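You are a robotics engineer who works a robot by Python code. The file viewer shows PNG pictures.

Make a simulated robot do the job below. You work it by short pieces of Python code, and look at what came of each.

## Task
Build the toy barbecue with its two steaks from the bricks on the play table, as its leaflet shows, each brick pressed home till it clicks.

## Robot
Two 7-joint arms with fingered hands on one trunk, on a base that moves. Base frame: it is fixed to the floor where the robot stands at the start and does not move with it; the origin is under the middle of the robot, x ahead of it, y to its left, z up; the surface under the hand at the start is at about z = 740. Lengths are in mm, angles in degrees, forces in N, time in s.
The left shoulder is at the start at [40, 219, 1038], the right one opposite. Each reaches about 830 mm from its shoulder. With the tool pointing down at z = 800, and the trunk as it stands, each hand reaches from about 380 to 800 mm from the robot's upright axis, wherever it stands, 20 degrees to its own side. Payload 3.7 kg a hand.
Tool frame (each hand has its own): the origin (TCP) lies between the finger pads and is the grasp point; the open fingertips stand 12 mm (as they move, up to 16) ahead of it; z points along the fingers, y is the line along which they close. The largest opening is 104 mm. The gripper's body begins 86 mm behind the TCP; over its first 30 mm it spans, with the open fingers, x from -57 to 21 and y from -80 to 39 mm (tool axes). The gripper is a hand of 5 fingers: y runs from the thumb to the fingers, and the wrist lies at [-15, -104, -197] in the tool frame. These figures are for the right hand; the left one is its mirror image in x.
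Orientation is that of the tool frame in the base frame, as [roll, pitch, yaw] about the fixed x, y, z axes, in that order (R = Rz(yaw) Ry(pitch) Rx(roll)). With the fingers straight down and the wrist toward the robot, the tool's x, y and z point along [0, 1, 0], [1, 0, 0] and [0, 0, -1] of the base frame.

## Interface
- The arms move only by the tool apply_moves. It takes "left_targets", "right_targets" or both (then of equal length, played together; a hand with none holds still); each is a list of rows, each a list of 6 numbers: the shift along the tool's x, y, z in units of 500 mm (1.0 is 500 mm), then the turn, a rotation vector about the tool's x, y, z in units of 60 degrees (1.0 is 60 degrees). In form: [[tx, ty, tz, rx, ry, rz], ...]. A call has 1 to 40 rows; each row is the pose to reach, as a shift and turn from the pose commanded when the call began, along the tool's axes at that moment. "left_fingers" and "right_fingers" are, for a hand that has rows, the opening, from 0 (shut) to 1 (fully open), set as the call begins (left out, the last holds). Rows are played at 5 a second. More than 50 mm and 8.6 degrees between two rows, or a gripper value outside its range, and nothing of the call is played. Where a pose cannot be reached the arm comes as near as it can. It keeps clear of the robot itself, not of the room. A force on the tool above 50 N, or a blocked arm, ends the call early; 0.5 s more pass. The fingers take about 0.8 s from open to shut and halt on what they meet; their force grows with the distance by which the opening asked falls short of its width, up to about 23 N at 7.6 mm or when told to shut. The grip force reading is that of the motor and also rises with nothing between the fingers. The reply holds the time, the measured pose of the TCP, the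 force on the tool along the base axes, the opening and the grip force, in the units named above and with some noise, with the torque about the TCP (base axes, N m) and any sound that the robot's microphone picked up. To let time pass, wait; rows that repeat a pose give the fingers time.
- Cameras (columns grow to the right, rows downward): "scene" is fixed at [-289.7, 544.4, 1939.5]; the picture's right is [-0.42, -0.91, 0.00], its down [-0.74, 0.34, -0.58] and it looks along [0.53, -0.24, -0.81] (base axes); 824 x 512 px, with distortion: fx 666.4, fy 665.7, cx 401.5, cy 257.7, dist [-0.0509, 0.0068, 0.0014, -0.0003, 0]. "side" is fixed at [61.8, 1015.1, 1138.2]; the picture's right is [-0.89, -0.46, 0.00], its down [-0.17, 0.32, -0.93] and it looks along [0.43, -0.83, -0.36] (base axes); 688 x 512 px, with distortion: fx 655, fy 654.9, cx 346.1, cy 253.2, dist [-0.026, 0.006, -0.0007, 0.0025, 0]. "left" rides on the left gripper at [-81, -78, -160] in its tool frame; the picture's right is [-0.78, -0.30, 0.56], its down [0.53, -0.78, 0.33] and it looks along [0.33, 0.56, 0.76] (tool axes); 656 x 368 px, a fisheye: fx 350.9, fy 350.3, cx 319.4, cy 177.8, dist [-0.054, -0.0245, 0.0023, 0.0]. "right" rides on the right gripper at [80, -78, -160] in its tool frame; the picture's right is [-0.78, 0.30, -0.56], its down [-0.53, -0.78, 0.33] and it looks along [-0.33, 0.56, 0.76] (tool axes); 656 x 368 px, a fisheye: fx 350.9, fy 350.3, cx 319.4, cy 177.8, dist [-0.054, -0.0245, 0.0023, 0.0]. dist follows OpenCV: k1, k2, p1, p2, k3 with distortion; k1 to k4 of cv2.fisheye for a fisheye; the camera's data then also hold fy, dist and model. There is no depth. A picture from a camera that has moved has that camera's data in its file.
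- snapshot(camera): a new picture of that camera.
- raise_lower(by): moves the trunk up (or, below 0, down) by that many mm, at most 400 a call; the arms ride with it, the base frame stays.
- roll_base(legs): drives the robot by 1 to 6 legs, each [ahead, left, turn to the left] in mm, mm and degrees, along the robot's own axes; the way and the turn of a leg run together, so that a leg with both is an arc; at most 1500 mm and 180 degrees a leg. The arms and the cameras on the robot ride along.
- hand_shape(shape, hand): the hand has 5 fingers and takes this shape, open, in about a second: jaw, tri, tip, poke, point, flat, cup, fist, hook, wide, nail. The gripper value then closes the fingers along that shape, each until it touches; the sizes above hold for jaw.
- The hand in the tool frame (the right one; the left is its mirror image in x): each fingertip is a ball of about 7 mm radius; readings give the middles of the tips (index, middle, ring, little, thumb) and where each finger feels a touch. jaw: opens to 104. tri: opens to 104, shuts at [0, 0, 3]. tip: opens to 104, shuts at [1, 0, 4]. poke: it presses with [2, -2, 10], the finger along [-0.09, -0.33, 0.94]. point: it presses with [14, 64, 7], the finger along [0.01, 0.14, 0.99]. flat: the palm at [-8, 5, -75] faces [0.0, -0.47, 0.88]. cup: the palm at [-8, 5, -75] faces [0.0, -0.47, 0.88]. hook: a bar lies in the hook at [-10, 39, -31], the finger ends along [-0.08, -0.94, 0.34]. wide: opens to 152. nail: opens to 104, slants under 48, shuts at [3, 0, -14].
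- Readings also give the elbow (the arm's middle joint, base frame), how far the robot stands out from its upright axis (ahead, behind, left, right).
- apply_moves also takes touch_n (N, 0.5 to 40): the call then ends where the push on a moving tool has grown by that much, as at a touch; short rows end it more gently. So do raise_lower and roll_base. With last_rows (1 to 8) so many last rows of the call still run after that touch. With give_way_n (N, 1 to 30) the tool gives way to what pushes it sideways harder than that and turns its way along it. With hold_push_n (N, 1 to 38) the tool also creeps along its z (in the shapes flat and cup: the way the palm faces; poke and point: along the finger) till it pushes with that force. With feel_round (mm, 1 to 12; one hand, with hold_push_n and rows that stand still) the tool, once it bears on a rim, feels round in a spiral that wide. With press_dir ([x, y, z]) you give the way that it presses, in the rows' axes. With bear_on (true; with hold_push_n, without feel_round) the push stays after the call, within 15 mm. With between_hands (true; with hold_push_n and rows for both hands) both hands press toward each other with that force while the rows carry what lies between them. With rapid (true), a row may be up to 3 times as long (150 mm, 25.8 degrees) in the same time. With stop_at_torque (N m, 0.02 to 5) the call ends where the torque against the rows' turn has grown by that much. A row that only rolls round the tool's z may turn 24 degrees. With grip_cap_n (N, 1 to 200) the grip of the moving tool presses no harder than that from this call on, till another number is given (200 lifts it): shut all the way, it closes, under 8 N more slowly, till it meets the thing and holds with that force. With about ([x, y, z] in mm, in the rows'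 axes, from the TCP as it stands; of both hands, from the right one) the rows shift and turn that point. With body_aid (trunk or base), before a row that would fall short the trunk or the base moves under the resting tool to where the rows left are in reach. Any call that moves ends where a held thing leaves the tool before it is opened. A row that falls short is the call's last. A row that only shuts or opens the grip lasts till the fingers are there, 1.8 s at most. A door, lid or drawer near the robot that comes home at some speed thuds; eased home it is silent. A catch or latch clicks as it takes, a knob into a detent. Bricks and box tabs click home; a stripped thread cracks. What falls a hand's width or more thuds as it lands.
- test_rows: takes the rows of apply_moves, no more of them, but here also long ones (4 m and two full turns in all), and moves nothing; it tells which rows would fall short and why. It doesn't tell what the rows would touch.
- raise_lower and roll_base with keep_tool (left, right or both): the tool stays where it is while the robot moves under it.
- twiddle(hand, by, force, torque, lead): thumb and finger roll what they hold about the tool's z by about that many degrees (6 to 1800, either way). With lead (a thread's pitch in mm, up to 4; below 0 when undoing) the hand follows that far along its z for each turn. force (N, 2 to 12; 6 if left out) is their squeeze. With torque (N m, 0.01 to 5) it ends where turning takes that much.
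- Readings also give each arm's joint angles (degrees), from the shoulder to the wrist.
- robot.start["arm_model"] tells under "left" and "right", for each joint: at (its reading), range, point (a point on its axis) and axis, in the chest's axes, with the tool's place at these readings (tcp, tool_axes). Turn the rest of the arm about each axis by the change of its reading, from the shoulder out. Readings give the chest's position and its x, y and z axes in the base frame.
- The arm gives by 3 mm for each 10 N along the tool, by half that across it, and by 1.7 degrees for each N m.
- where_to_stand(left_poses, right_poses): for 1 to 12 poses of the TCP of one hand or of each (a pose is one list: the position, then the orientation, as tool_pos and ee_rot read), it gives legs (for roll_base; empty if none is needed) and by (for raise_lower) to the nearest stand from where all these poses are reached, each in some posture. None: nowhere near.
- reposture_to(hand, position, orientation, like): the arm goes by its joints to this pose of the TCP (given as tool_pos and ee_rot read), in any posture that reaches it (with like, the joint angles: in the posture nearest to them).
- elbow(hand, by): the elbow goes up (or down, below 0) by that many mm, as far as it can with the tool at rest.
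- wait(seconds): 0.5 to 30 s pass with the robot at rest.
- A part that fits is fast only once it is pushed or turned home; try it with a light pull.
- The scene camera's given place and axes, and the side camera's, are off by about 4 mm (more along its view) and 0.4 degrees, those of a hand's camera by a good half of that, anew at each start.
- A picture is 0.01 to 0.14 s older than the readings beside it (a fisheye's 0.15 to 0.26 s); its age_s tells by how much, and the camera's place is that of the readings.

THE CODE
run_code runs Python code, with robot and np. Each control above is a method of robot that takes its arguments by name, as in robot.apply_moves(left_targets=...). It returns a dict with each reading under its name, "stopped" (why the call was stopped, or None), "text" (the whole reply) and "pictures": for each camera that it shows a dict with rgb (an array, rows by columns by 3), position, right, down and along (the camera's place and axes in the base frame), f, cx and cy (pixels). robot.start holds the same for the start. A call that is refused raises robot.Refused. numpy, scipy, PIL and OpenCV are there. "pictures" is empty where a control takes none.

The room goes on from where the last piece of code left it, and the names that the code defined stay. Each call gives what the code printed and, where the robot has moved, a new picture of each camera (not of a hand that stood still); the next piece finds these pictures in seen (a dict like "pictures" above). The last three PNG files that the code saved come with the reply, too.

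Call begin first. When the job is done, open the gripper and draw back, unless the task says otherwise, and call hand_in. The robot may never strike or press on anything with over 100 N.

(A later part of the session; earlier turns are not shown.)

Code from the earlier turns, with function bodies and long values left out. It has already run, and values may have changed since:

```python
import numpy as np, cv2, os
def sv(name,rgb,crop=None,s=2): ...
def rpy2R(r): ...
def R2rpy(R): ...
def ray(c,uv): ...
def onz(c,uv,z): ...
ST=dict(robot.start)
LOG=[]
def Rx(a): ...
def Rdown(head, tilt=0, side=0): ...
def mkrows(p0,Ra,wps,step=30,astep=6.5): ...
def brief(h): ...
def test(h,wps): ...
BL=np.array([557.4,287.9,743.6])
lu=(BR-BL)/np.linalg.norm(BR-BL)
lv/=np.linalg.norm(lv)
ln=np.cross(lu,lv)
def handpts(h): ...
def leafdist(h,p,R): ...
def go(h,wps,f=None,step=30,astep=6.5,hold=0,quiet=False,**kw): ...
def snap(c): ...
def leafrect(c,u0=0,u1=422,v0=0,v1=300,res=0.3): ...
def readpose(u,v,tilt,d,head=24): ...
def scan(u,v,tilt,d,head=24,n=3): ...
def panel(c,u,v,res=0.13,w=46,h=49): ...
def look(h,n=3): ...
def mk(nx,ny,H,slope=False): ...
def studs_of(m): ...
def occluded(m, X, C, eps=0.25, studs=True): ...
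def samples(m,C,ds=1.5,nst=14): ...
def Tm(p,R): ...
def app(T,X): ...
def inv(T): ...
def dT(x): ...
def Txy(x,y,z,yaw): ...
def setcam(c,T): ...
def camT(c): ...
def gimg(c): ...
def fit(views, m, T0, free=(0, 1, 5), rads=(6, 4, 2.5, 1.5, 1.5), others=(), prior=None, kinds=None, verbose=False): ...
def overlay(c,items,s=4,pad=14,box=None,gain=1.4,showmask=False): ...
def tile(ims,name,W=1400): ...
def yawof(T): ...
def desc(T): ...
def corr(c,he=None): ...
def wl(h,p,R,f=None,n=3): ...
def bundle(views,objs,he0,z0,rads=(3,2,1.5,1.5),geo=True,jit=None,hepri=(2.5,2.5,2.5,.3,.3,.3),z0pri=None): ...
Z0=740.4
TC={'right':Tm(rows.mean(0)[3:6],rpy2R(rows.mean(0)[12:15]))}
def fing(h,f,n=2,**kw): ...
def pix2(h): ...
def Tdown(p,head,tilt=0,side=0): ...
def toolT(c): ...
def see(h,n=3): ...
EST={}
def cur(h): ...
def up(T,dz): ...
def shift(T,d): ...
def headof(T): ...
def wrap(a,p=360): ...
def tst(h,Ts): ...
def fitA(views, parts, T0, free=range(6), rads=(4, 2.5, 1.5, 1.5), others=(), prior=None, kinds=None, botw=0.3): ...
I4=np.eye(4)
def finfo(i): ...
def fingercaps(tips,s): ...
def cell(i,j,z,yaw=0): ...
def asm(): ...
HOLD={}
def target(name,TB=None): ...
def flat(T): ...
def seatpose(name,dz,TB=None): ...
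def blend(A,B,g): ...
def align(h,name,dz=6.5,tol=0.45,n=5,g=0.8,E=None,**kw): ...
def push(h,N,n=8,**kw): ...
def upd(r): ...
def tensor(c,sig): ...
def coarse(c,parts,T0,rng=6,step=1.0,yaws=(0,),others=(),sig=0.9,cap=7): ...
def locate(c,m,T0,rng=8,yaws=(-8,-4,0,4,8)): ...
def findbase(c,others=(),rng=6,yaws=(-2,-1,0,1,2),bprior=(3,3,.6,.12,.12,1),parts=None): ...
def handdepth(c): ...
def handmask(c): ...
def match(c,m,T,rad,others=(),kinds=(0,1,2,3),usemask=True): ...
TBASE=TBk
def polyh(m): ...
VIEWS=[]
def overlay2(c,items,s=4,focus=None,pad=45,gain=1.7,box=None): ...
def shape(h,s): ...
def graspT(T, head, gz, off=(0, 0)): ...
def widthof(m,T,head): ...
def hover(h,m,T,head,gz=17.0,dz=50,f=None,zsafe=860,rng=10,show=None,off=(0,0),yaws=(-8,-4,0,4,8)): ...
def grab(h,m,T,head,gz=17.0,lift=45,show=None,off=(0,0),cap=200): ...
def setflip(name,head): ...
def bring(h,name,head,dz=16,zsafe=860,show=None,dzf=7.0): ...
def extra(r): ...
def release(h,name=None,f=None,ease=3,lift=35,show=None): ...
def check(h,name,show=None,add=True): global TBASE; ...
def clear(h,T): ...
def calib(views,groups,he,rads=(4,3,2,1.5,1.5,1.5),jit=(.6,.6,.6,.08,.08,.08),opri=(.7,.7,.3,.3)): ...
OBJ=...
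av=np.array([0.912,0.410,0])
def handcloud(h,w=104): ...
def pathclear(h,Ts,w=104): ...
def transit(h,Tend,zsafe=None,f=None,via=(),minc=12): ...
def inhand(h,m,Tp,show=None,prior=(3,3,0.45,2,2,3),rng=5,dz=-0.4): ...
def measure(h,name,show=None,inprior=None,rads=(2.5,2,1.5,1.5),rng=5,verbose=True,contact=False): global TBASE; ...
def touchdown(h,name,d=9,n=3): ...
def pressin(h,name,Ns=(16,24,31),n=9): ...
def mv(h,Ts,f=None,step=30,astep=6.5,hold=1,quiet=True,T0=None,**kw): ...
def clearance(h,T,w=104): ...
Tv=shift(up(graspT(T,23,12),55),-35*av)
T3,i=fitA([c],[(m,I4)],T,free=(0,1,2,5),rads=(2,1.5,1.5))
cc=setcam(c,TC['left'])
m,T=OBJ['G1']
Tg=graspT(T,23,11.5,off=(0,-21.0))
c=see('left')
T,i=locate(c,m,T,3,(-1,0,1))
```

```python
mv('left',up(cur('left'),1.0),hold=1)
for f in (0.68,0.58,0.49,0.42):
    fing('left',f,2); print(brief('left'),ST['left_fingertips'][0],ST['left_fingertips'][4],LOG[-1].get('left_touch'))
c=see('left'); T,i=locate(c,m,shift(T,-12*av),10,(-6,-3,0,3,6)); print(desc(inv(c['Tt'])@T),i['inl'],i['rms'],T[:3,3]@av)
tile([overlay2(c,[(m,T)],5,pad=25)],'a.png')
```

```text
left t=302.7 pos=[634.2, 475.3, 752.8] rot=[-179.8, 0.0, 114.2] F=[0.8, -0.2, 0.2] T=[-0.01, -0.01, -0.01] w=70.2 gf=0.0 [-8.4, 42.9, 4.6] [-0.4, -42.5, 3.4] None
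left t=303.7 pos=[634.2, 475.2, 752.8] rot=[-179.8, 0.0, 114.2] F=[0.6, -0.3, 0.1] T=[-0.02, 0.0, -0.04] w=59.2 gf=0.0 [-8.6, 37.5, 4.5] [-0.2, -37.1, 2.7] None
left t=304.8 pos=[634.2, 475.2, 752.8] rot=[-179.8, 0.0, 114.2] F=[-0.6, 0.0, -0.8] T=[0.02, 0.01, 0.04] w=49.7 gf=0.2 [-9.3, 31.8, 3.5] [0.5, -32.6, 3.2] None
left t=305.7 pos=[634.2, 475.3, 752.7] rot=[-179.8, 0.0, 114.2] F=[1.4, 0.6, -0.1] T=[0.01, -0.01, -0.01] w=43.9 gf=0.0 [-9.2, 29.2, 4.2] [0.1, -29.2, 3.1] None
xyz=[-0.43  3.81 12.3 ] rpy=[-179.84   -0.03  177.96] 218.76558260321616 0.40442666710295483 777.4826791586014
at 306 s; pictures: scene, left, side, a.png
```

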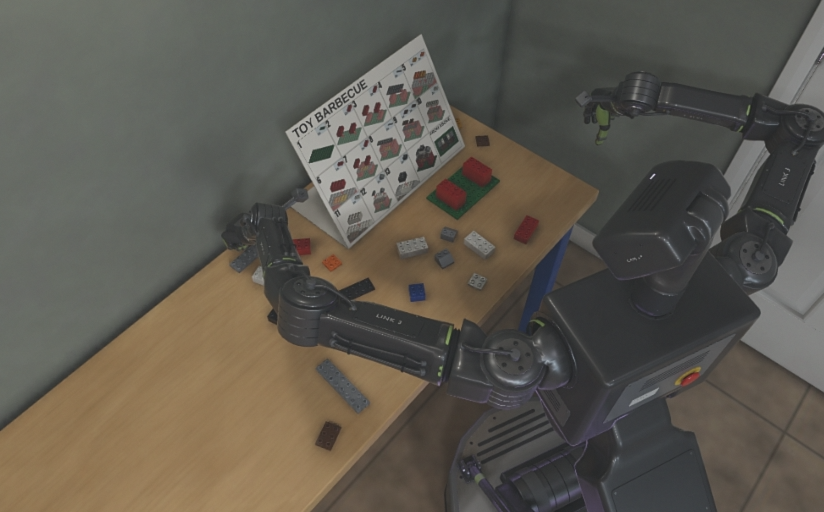

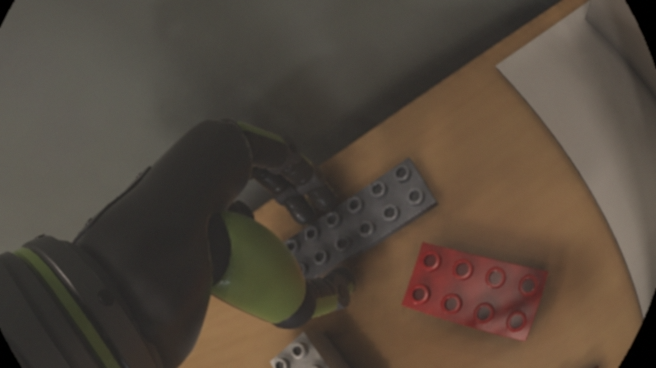

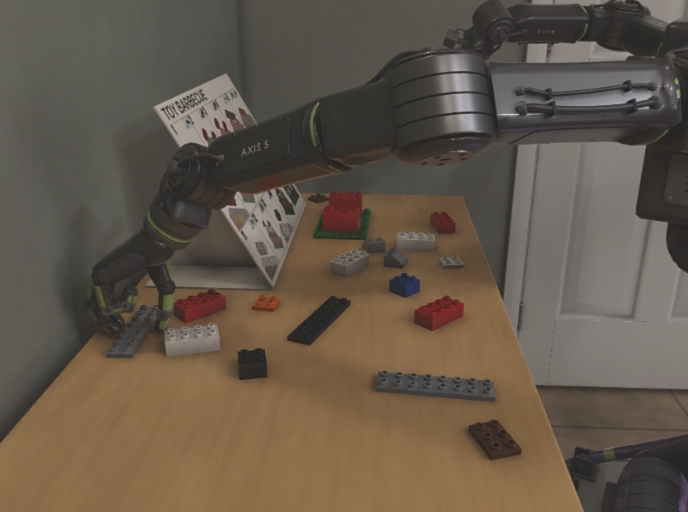

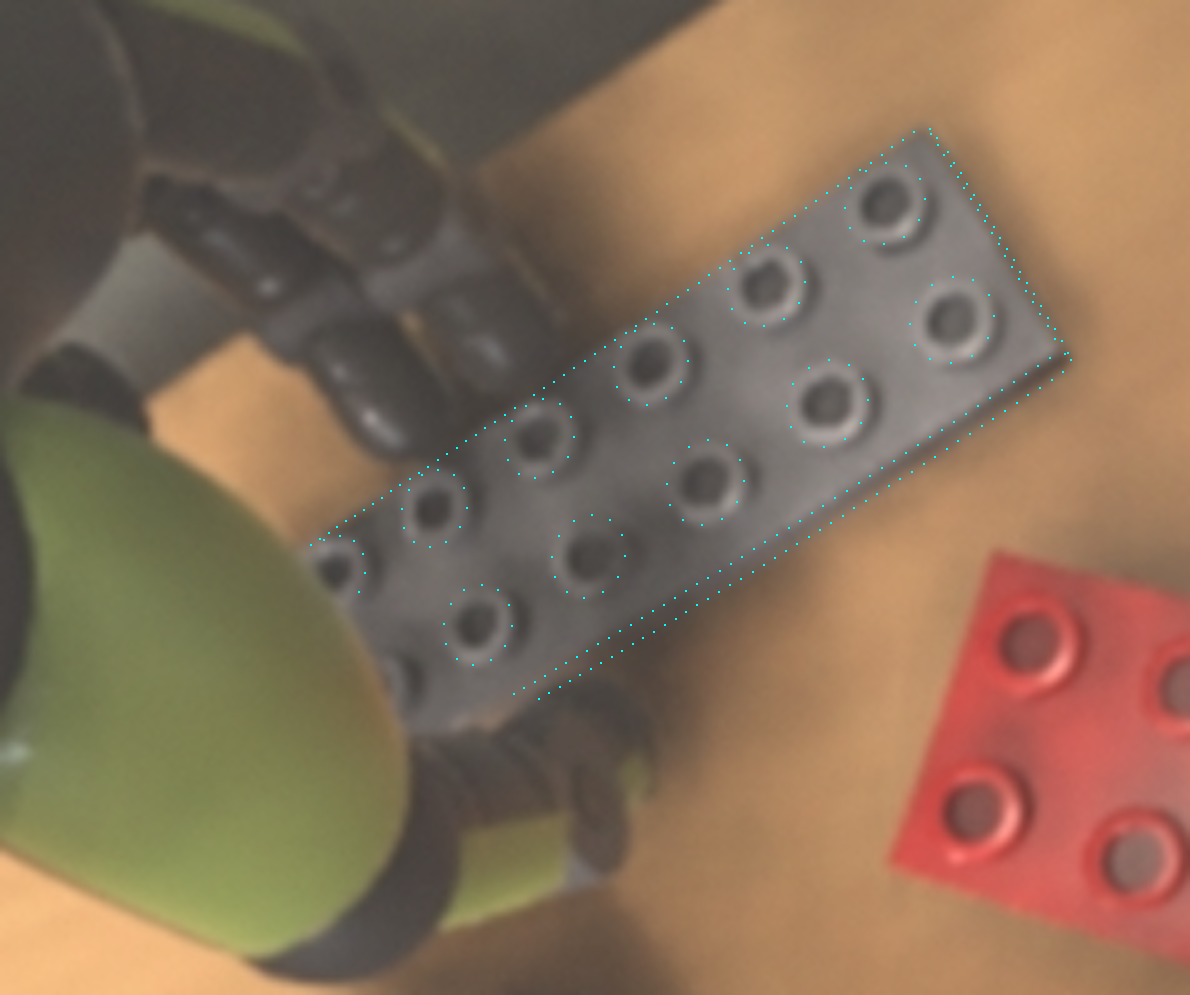

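```python
T0=cur('left'); mv('left',Tm(T0[:3,3],T0[:3,:3]@Rx(-1.3)),hold=1)
r=push('left',3,6); print(ST.get('left_touch'))
c=see('left'); T,i=locate(c,m,T,3,(-1,0,1)); Tp=inv(c['Tt'])@T; print(desc(Tp))
r=push('left',3,8,left_fingers=0.0,grip_cap_n=10); print(ST.get('left_touch'),ST['left_fingertips'])
c=see('left'); T,i=locate(c,m,T,5,(-2,0,2)); Tp=inv(c['Tt'])@T; print(desc(Tp))
mv('left',up(cur('left'),20),step=4,hold=2,quiet=False); print(ST.get('left_touch'))
ims=[];inhand('left',m,Tp,ims,prior=(3,3,1.5,5,5,3),dz=0); tile(ims,'a.png')
```

```text
left t=308.2 pos=[634.5, 475.2, 751.6] rot=[179.0, 0.2, 113.7] F=[-0.1, 0.4, 4.2] T=[-0.05, 0.1, 0.0] w=43.9 gf=0.0 [-0.28, 0.03, 2.57] | stop: None []
[None, None, None, None, [-4.1, -33.2, 12.1]]
xyz=[ 0.45  3.43 11.76] rpy=[178.95  -0.3  177.47]
left t=310.8 pos=[635.3, 475.0, 753.7] rot=[178.9, 0.2, 113.6] F=[-0.3, -1.3, 3.8] T=[-0.03, 0.05, 0.03] w=24.0 gf=5.4 [-0.74, -0.29, 3.4] | stop: None []
[[-10.1, 12.9, 8.2], [9.0, 14.5, 8.5], None, None, [0.1, -17.9, 6.8]] [[-9.1, 16.7, 4.0], [8.1, 18.7, 4.0], [24.9, -5.8, -60.1], [36.1, -7.1, -66.5], [0.1, -21.4, 3.6]]
xyz=[ 1.21 -1.9  13.29] rpy=[178.85  -0.2  179.11]
left t=312.1 pos=[634.4, 474.2, 762.4] rot=[178.9, 0.2, 113.6] F=[-0.2, -0.2, 0.6] T=[0.03, 0.01, 0.01] w=5.7 gf=0.0 | err 11.4 0.1 stopped in row 5 (left hand): the held thing left the tool; the commanded pose is now []
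[[-10.1, 12.9, 8.2], [9.0, 14.5, 8.5], None, None, [0.1, -17.9, 6.8]]
 in hand xyz=[-0.65 -5.67 15.67] rpy=[176.42  -3.38 178.72] inl 94 rms 0.63 w 5.7 0.0
at 312 s; pictures: scene, left, side, a.png
```

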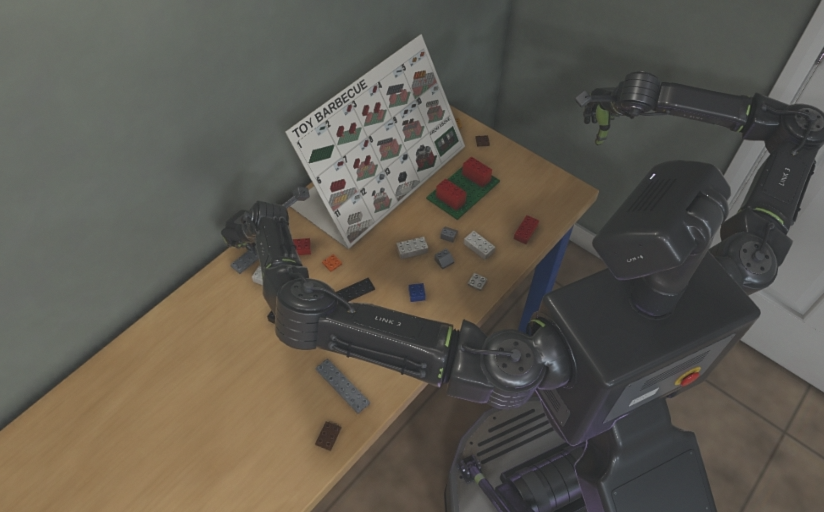

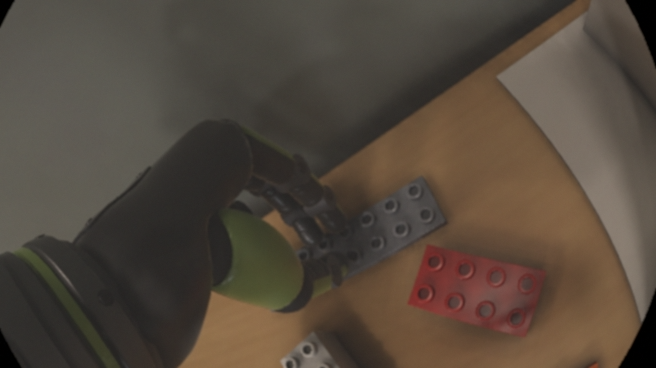

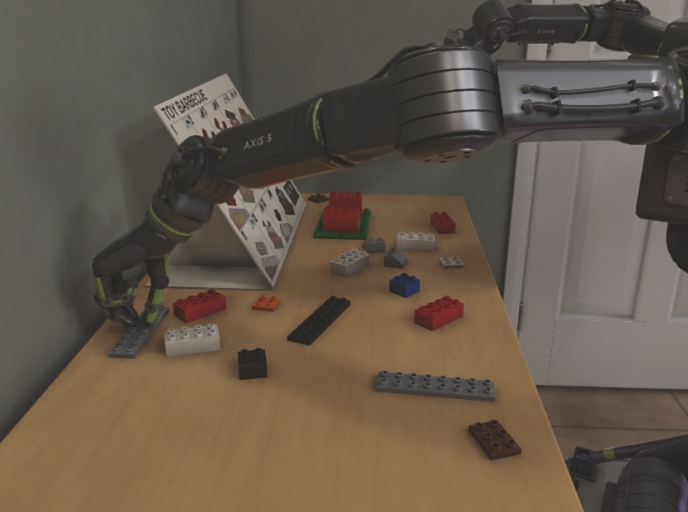

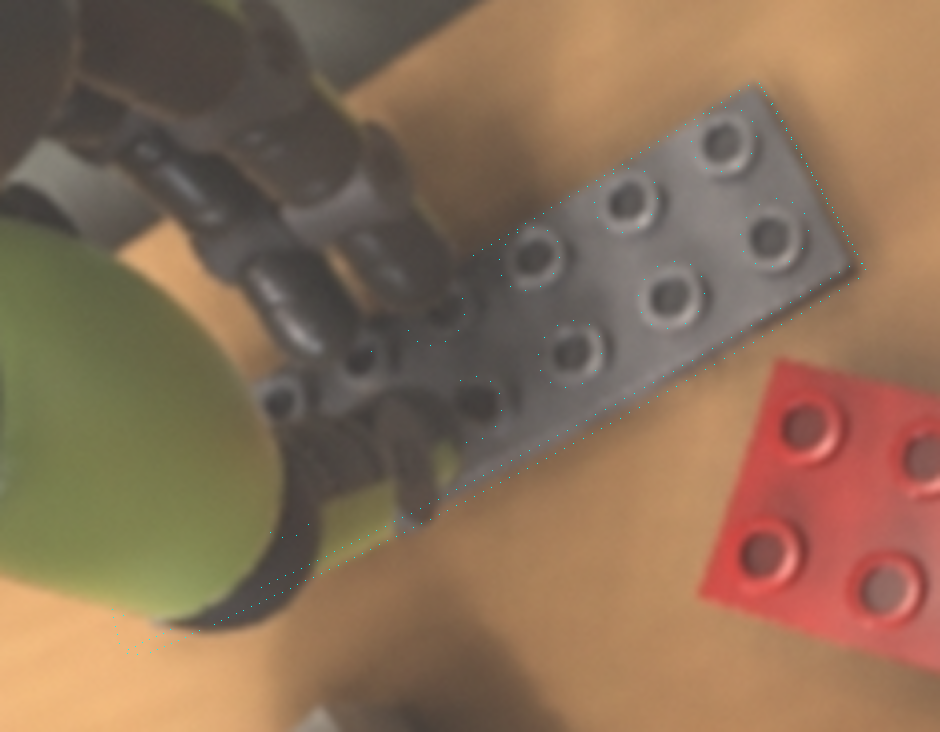

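```python
T0=cur('left'); mv('left',Tdown(T0[:3,3]+[0,0,55]-15*av,23.5),hold=1)
shape('left','nail'); fing('left',0.41,6); print(ST['left_fingertips'],ST['left_grip_width'])
EST.pop('left')
c=see('left'); T,i=locate(c,m,T,6,(-3,0,3)); print(desc(T),i['inl'],i['rms'],T[:3,3]@av)
OBJ['G1']=(m,T)
mv('left',graspT(T,23,14),step=12,hold=3,touch_n=3)
c=see('left'); T,i=locate(c,m,T,3,(-1,0,1)); print(desc(inv(c['Tt'])@T),i['inl'],i['rms'])
tile([overlay2(c,[(m,T)],5,pad=35)],'a.png')
sv('b.png',np.clip(snap('side')['rgb']*1.8,0,255),(60,200,230,370),5)
```

```text
[[-0.8, 28.2, -14.1], [9.3, -4.5, -46.8], [25.3, -7.4, -55.0], [37.1, -8.2, -62.0], [-2.1, -29.5, -14.7]] 42.4
xyz=[632.86 474.42 740.4 ] rpy=[  0.     0.   -66.85] 291.24521700143816 0.45374324890563456 771.6783291550953
xyz=[-0.13 -0.17 14.68] rpy=[179.92   0.29 179.99] 224.99084902405747 0.37538553893135385
at 320 s; pictures: scene, left, side, a.png, b.png
```

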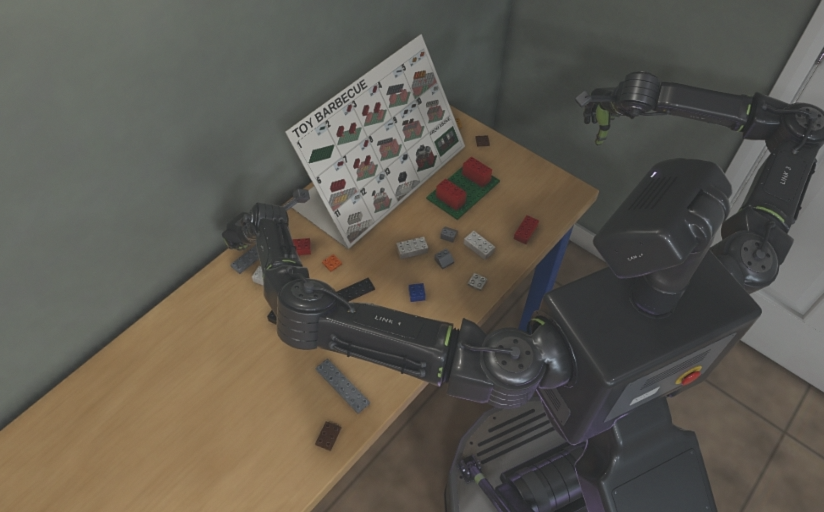

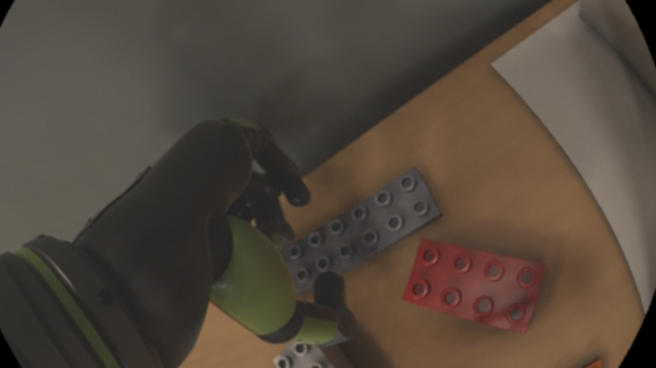

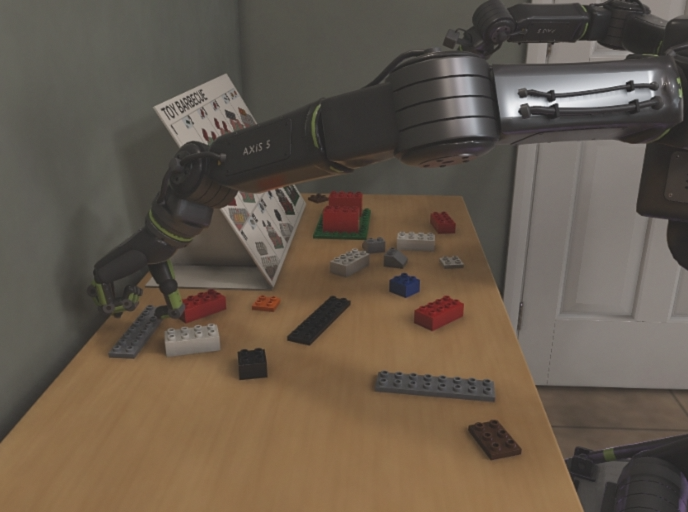

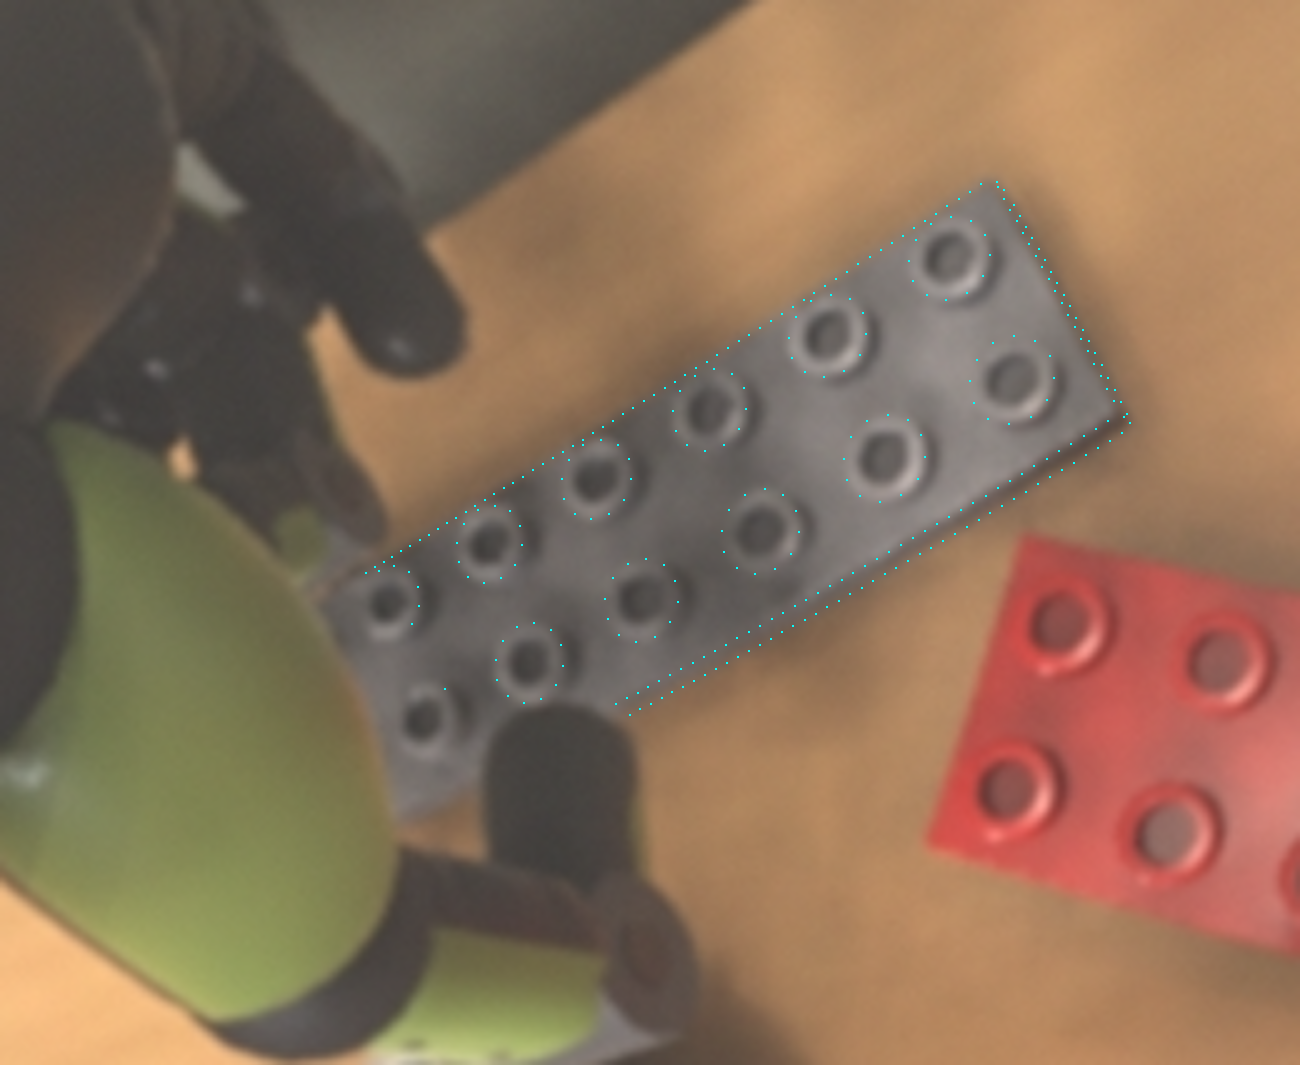

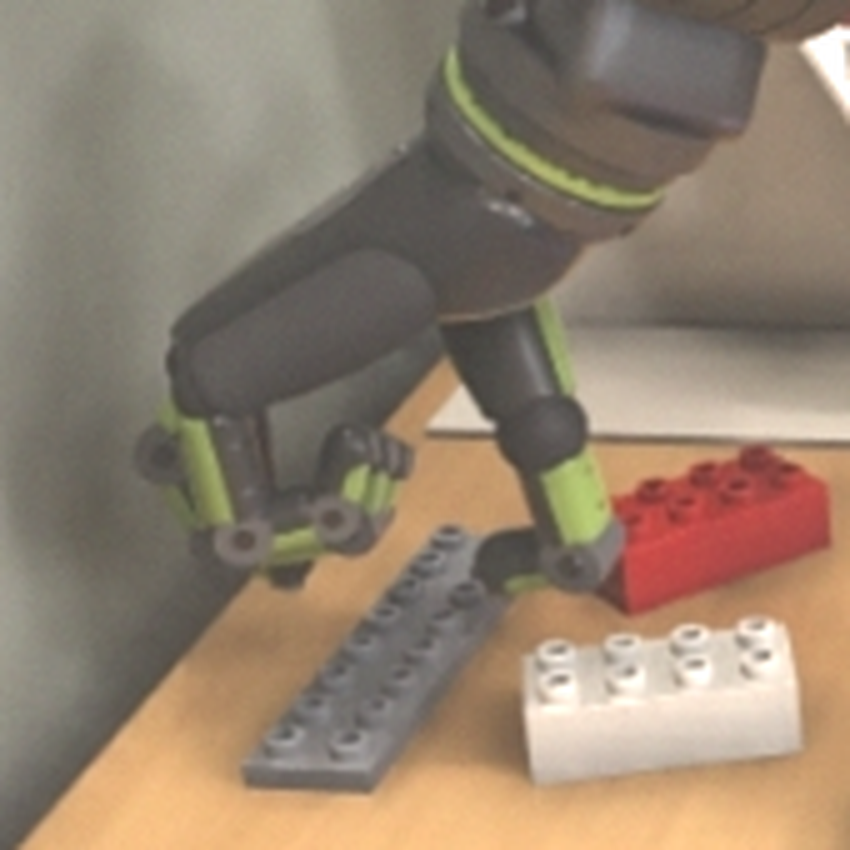

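```python
tp=np.array(ST['left_fingertips']); mid=(tp[0]+tp[4])/2; print(mid)
Tg=graspT(T,23,-3,off=(-mid[0],-mid[1]))
mv('left',Tg,step=6,hold=1,touch_n=2,quiet=False)
r=mv('left',up(Tg,-8),step=1.5,hold=1,touch_n=2,quiet=False); print(r.get('left_touch'))
r=push('left',3,4); print(r.get('left_touch'))
c=see('left'); T,i=locate(c,m,T,3,(-1,0,1)); Tp=inv(c['Tt'])@T; print(desc(Tp))
r=push('left',3,8,left_fingers=0.0,grip_cap_n=5); print(r.get('left_touch'),ST['left_fingertips'])
c=see('left'); T,i=locate(c,m,T,5,(-2,0,2)); Tp=inv(c['Tt'])@T; print(desc(Tp),i['inl'],i['rms'])
r=mv('left',up(cur('left'),24),step=6,hold=2,quiet=False); print(r.get('left_touch'))
ims=[];inhand('left',m,Tp,ims,prior=(3,3,2,6,6,3),dz=0); tile(ims,'a.png')
sv('b.png',np.clip(snap('side')['rgb']*1.8,0,255),(60,200,230,370),5)
```

```text
[ -1.45  -0.65 -14.4 ]
left t=321.5 pos=[634.7, 475.3, 736.5] rot=[179.7, 0.1, 113.2] F=[-0.2, 0.0, 0.3] T=[0.01, -0.02, 0.01] w=42.4 gf=0.0 | err 2.3 0.3  []
left t=323.2 pos=[632.2, 474.9, 732.3] rot=[179.7, 0.1, 113.2] F=[-0.7, 0.2, 0.6] T=[0.03, -0.06, -0.03] w=42.8 gf=0.0 | err 4.0 0.3 stopped in row 6 (left hand): the force on the tool changed by as much as was asked;  []
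[[-5.1, 25.5, -7.1], None, None, None, None]
left t=324.2 pos=[632.7, 475.1, 732.4] rot=[179.6, 0.0, 113.2] F=[0.2, -0.4, 2.6] T=[0.03, 0.0, -0.01] w=43.7 gf=0.1 [-0.51, -0.27, 1.88] | stop: None []
[[-5.2, 26.3, -6.5], None, None, None, [2.2, -23.5, -6.8]]
xyz=[-1.21 -1.13 -7.39] rpy=[179.59  -0.12 179.93]
left t=326.1 pos=[632.4, 475.4, 732.0] rot=[179.7, 0.1, 113.1] F=[-1.1, -1.0, 3.2] T=[-0.04, -0.05, -0.02] w=27.1 gf=4.6 [-0.24, -0.11, 3.1] | stop: None []
[[-1.3, 14.9, -11.2], None, None, None, [0.4, -16.7, -10.9]] [[-2.0, 20.6, -14.8], [8.8, -3.2, -55.3], [23.6, -7.2, -62.3], [35.8, -7.0, -68.5], [-2.1, -22.6, -14.6]]
xyz=[-2.22 -1.26 -7.81] rpy=[ 179.67   -0.16 -179.86] 185.1424405157566 0.3706911084808792
left t=327.4 pos=[634.7, 476.3, 755.1] rot=[179.7, 0.1, 113.1] F=[-0.3, 0.1, -0.1] T=[0.01, 0.0, -0.02] w=26.9 gf=4.9 | err 2.5 0.1  []
[[0.2, 15.0, -9.7], None, None, None, [0.1, -15.6, -10.2]]
 in hand xyz=[-1.31 -0.69 -6.12] rpy=[-179.41   -4.79 -179.98] inl 206 rms 0.28 w 26.9 4.9
at 327 s; pictures: scene, left, side, a.png, b.png
```

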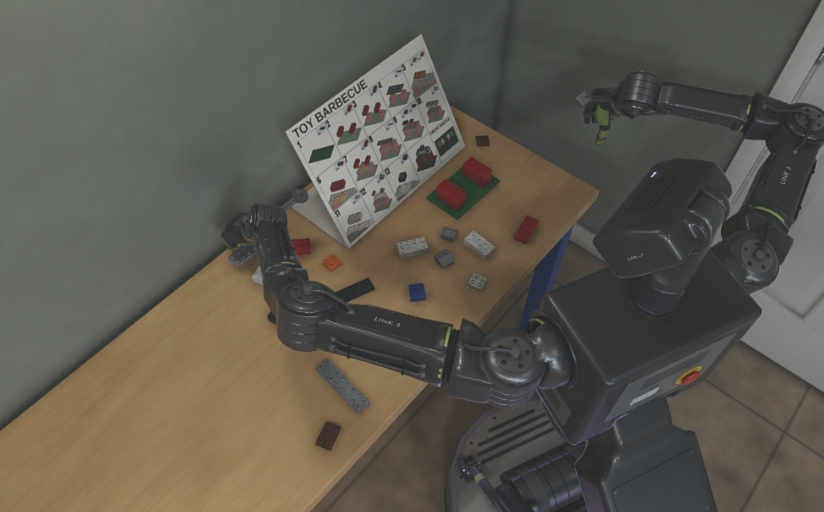

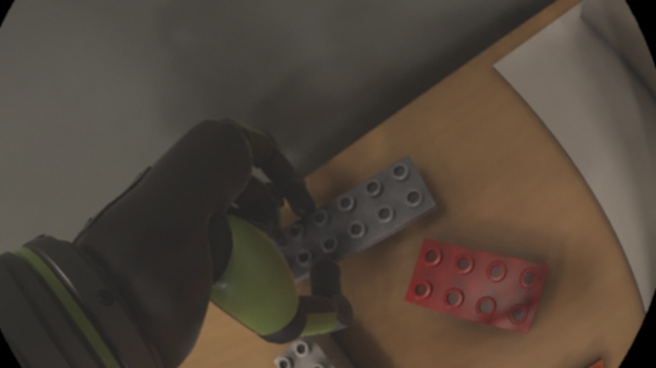

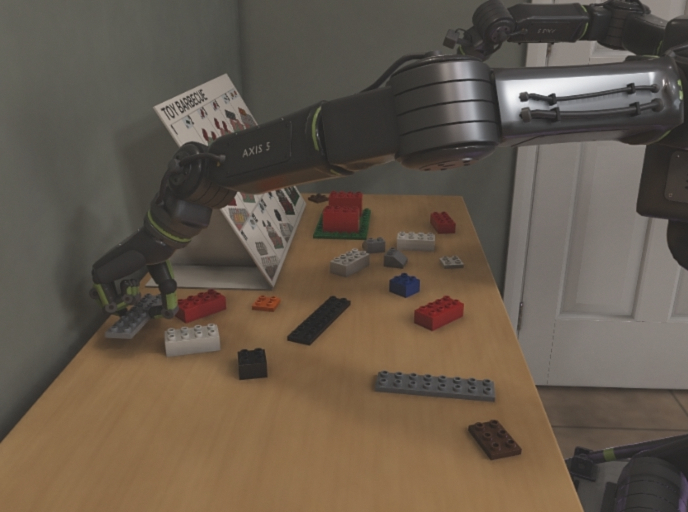

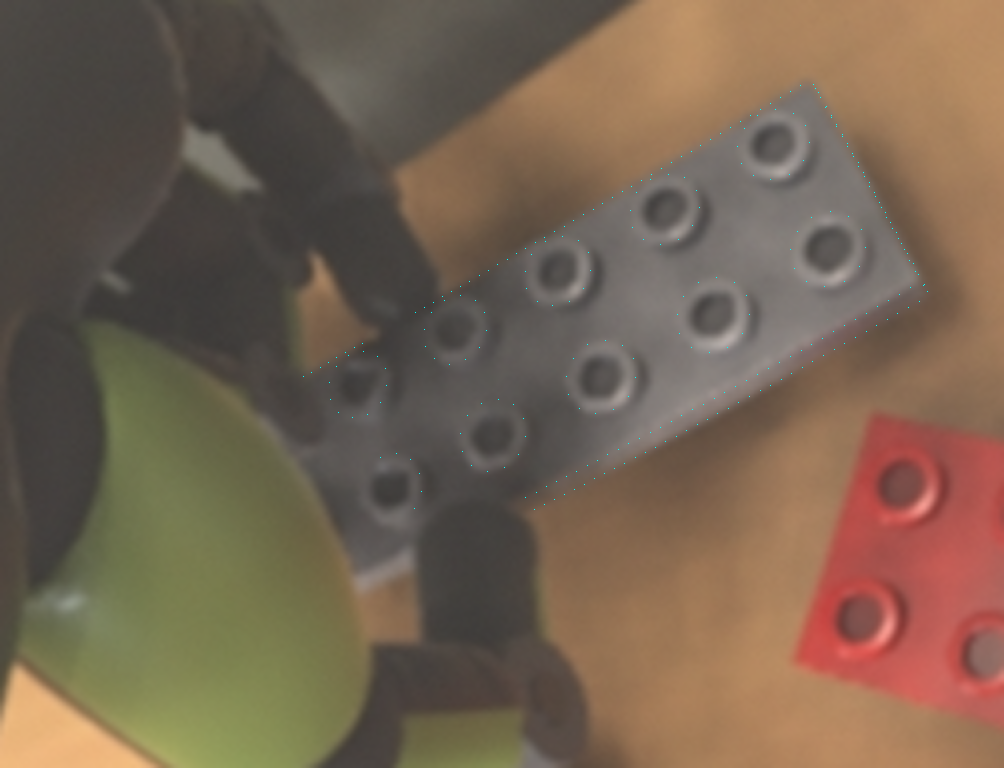

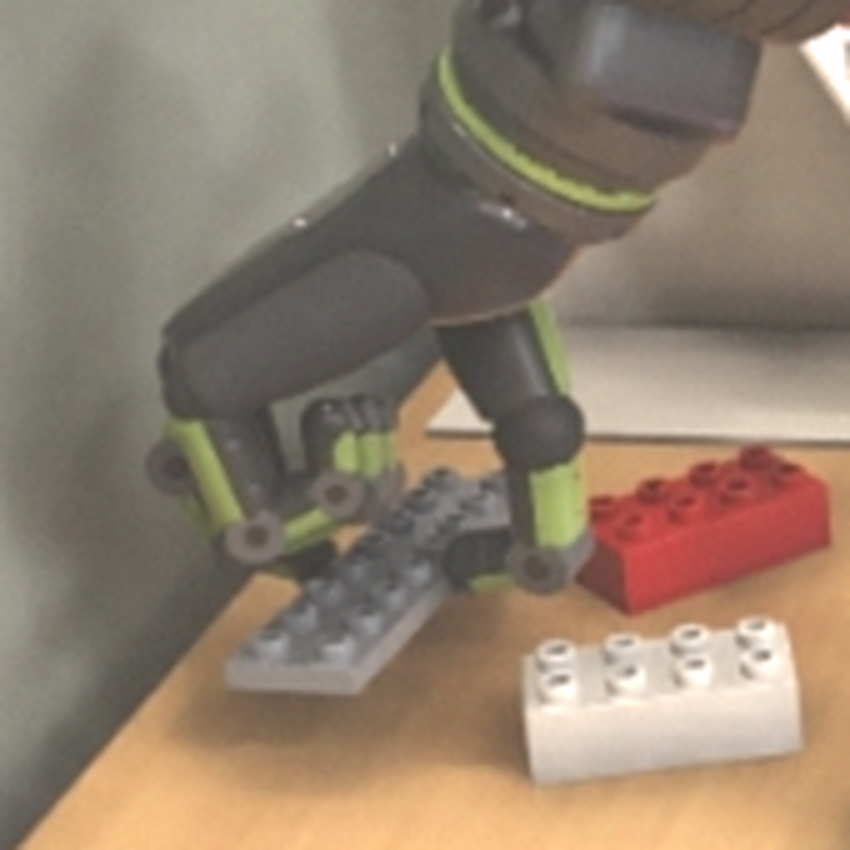

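```python
def refit(h,m,show=None,prior=(2,2,1.5,4,8,3)):
    c=see(h,4); best=None
    for a in (0,-4,4):
        T,i=fitA([c],[(m,I4)],c['Tt']@HOLD['Tin']@dT(np.array([0,0,0,0,a,0.])),rads=(4,3,2,1.5,1.5),prior=prior,botw=1)
        if best is None or i['inl']>best[1]['inl']: best=(T,i)
    T,i=best; HOLD.update(Tin=inv(c['Tt'])@T,c=c); HOLD['Tin0']=HOLD['Tin'].copy(); print(' in hand',desc(HOLD['Tin']),'inl %.0f rms %.2f'%(i['inl'],i['rms']),'w',ST[h+'_grip_width'],ST[h+'_grasp_force'])
    if show is not None: show.append(overlay2(c,[(m,T)],4,pad=20))
upd(robot.wait(seconds=3)); refit('left',m)
mv('left',up(cur('left'),22),step=8,hold=1); refit('left',m)
mv('left',shift(cur('left'),-60*av),step=15,hold=2); refit('left',m); print(LOG[-1].get('left_touch'))
```

```text
in hand xyz=[-1.29 -0.62 -6.01] rpy=[-179.29   -4.82 -179.99] inl 207 rms 0.29 w 26.9 4.9
 in hand xyz=[-1.29 -0.51 -5.87] rpy=[-179.23   -4.98 -179.85] inl 208 rms 0.27 w 26.9 4.9
 in hand xyz=[-1.37 -0.68 -5.98] rpy=[-179.64   -5.08 -179.87] inl 212 rms 0.23 w 26.9 5.1
[[0.2, 15.3, -9.2], None, None, None, [0.4, -16.1, -9.7]]
at 333 s; pictures: scene, left, side
```

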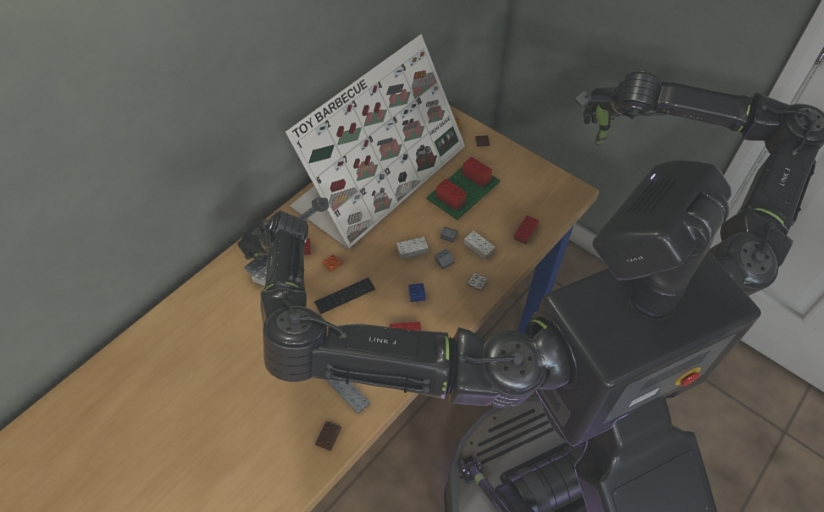

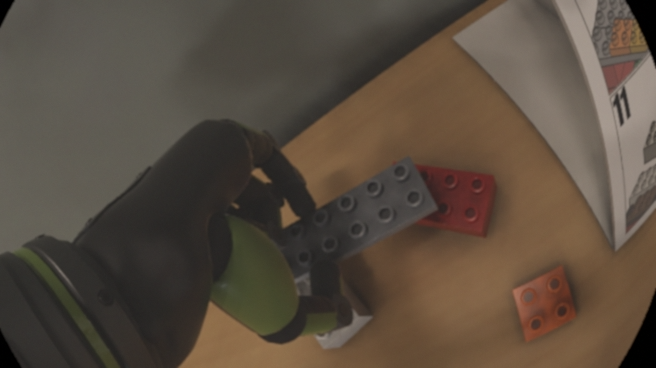

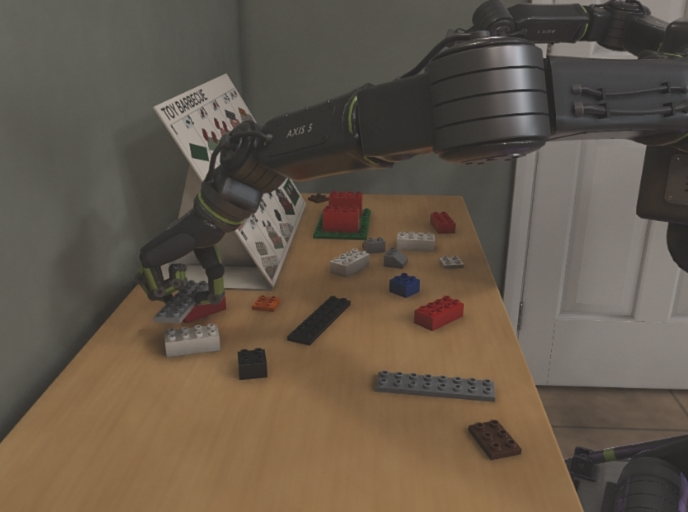

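```python
setflip('gB',23); Tt=seatpose('gB',18,TBASE); print(desc(Tt),clearance('left',Tt,30))
Ts=[Tdown([470,400,800],23),Tm([480,200,820],Tt[:3,:3]),up(shift(Tt,-30*av),25)]
print(tst('left',Ts+[Tt]),pathclear('left',Ts+[Tt],30))
mv('left',Ts,step=22,hold=1); refit('left',m)
Tt=seatpose('gB',18,TBASE); mv('left',[up(Tt,10),Tt],step=12,hold=3)
E=measure('left','gB',rng=8); E=align('left','gB',dz=7.5,E=E)
c=HOLD['c']; tile([overlay2(c,[(m,HOLD['Th'])]+[(a,HOLD['TB']@b) for a,b in asm()],s=4)],'a.png')
```

```text
xyz=[618.01 -19.6  797.12] rpy=[-179.63    5.08  113.06] (np.float64(57.974042443085025), np.float64(235.8720195721628))
every row is in reach [57.97 90.73]
 in hand xyz=[-2.17 -0.59 -6.24] rpy=[-176.37    0.94 -178.01] inl 45 rms 0.58 w 27.0 4.7
 part vs seat [ 0.68  1.68 18.8 ] [ 0.   -0.49  0.01] | in [-2.11 -0.65 -6.19] inl 28 rms 0.60 | base [602.94 -26.11 739.7 ] -67.08 inl 302 rms 0.51
 part vs seat [ 0.36 -1.43  7.35] [0.16 1.17 0.43] | in [-2.66 -1.55 -5.82] inl 156 rms 0.43 | base [603.01 -26.72 739.1 ] -67.21 inl 373 rms 0.47
 part vs seat [ 1.04 -1.09  8.22] [ 0.08  0.42 -0.41] | in [-2.69 -1.7  -5.75] inl 154 rms 0.44 | base [602.75 -26.23 739.66] -67.00 inl 356 rms 0.49
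 part vs seat [ 0.8  -0.81  6.61] [ 0.08  0.12 -0.43] | in [-2.62 -1.7  -5.74] inl 151 rms 0.43 | base [603.58 -24.04 740.39] -66.44 inl 363 rms 0.47
 part vs seat [ 0.58 -0.75  9.09] [-0.38 -1.03 -0.49] | in [-2.07 -1.55 -6.06] inl 51 rms 0.63 | base [604.85 -23.67 739.86] -66.17 inl 353 rms 0.47
 part vs seat [ 0.58 -0.9   5.69] [ 0.31 -0.09 -0.04] | in [-2.55 -1.62 -5.74] inl 167 rms 0.39 | base [603.47 -23.33 740.26] -65.60 inl 388 rms 0.46
at 346 s; pictures: scene, left, side, a.png
```

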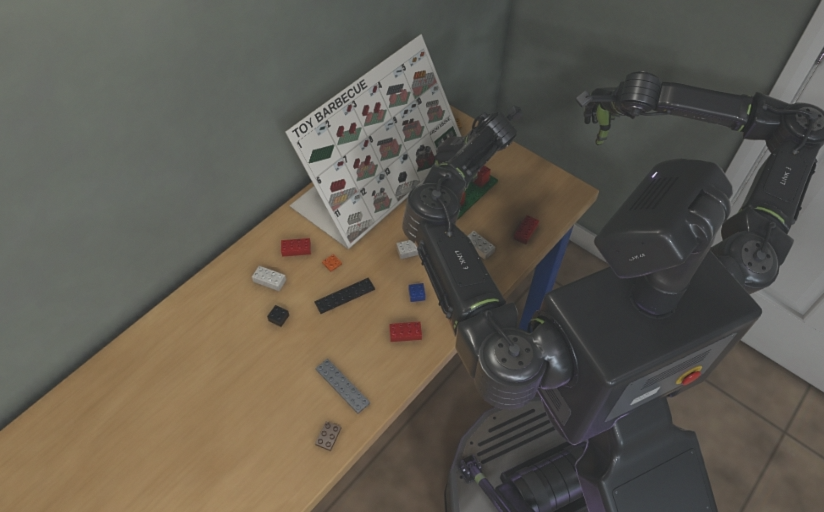

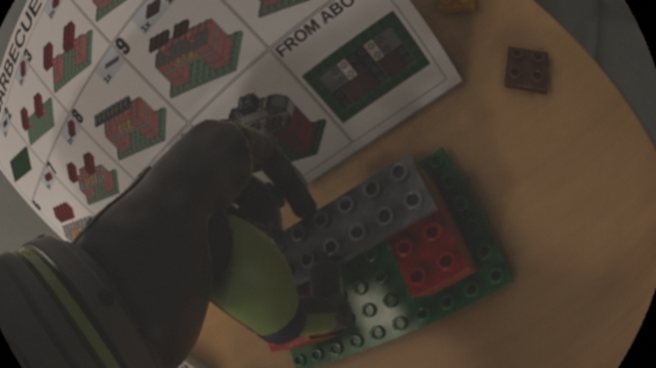

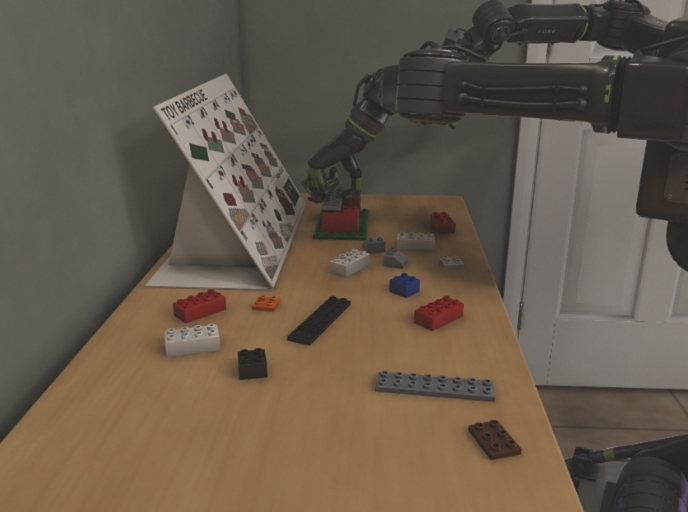

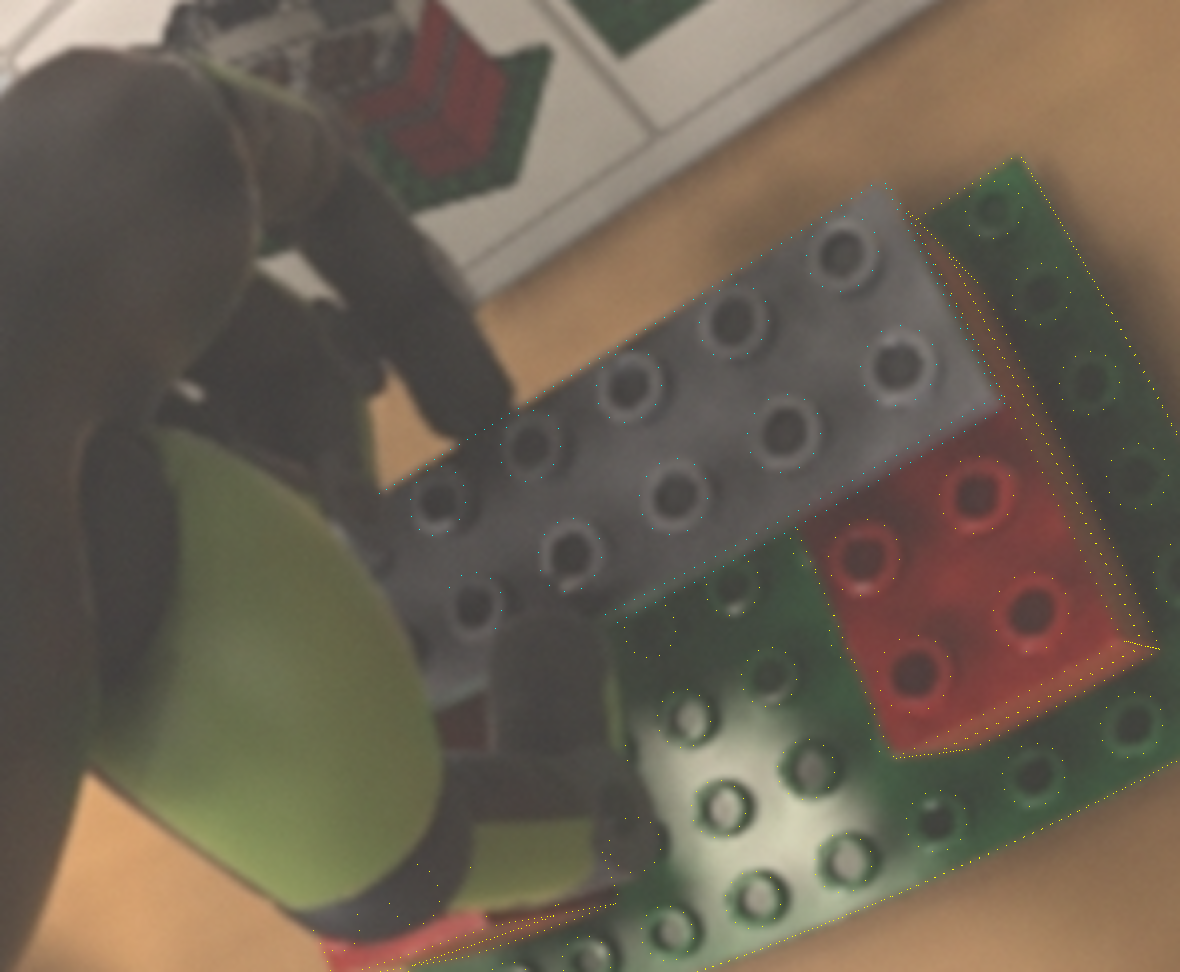

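```python
def widefit(c,m,Tin,pitches=(-10,-7,-4,-2,0,2,4,7,10),rolls=(0,),prior=(2,2,1.0,4,8,3),others=()):
    out=[]
    for a in pitches:
      for b in rolls:
        T0=c['Tt']@Tin@dT(np.array([0,0,0,b,a,0.]))
        try:
            T0=coarse(c,[(m,I4)],T0,3,1.0,(-2,0,2),others); T,i=fitA([c],[(m,I4)],T0,rads=(3,2,1.5,1.5),prior=prior,botw=1,others=others)
        except Exception as e: continue
        out.append((i['inl'],T,i))
    out.sort(key=lambda q:-q[0]); return out
Tin00=Tm([-1.37,-0.68,-6.3],rpy2R([-179.64,0,-179.87]))
print(brief('left'))
for name,c,Th,TB in VIEWS[-6:]:
    o=widefit(c,m,Tin00); T=o[0][1]; E=inv(target('gB',TB))@T; print(desc(inv(c['Tt'])@T),'%.0f %.2f'%(o[0][0],o[0][2]['rms']),'| seat',desc(E),'| tool',R2rpy(c['Tt'][:3,:3]))
sv('b.png',np.clip(snap('side')['rgb']*1.8,0,255),(280,140,400,250),8)
```

```text
left t=346.1 pos=[617.1, -14.4, 784.2] rot=[-176.4, -0.8, 115.8] F=[-0.3, 0.2, 0.1] T=[-0.02, 0.04, -0.03] w=26.5 gf=4.9
xyz=[-0.88 -1.29 -5.29] rpy=[-176.24  -10.84 -179.23] 183 0.25 | seat xyz=[-0.53  0.95 17.95] rpy=[ 0.04 11.44  0.37] | tool [-176.41   -0.77  114.77]
xyz=[-1.74 -1.08 -5.05] rpy=[-175.54   -1.95 -179.64] 188 0.35 | seat xyz=[-0.59 -1.03  6.57] rpy=[0.77 3.29 1.38] | tool [-176.39   -1.5   114.65]
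xyz=[-1.78 -1.16 -4.85] rpy=[-175.68   -1.78 -179.43] 181 0.34 | seat xyz=[ 0.11 -0.62  7.29] rpy=[0.56 2.41 0.46] | tool [-176.32   -0.6   114.15]
xyz=[-1.83 -1.15 -4.82] rpy=[-175.62   -1.22 -179.11] 176 0.35 | seat xyz=[-0.01 -0.34  5.67] rpy=[0.58 1.68 0.27] | tool [-176.26   -0.63  114.8 ]
xyz=[-1.54 -1.12 -4.78] rpy=[-175.67   -3.05 -179.26] 179 0.31 | seat xyz=[ 0.03 -0.42  7.78] rpy=[0.42 3.12 0.42] | tool [-176.15   -0.06  115.19]
xyz=[-2.09 -1.26 -5.05] rpy=[-175.69   -0.08 -179.04] 184 0.32 | seat xyz=[ 0.1  -0.6   4.98] rpy=[0.74 0.68 0.39] | tool [-176.48   -0.78  115.75]
at 346 s; pictures: b.png
```

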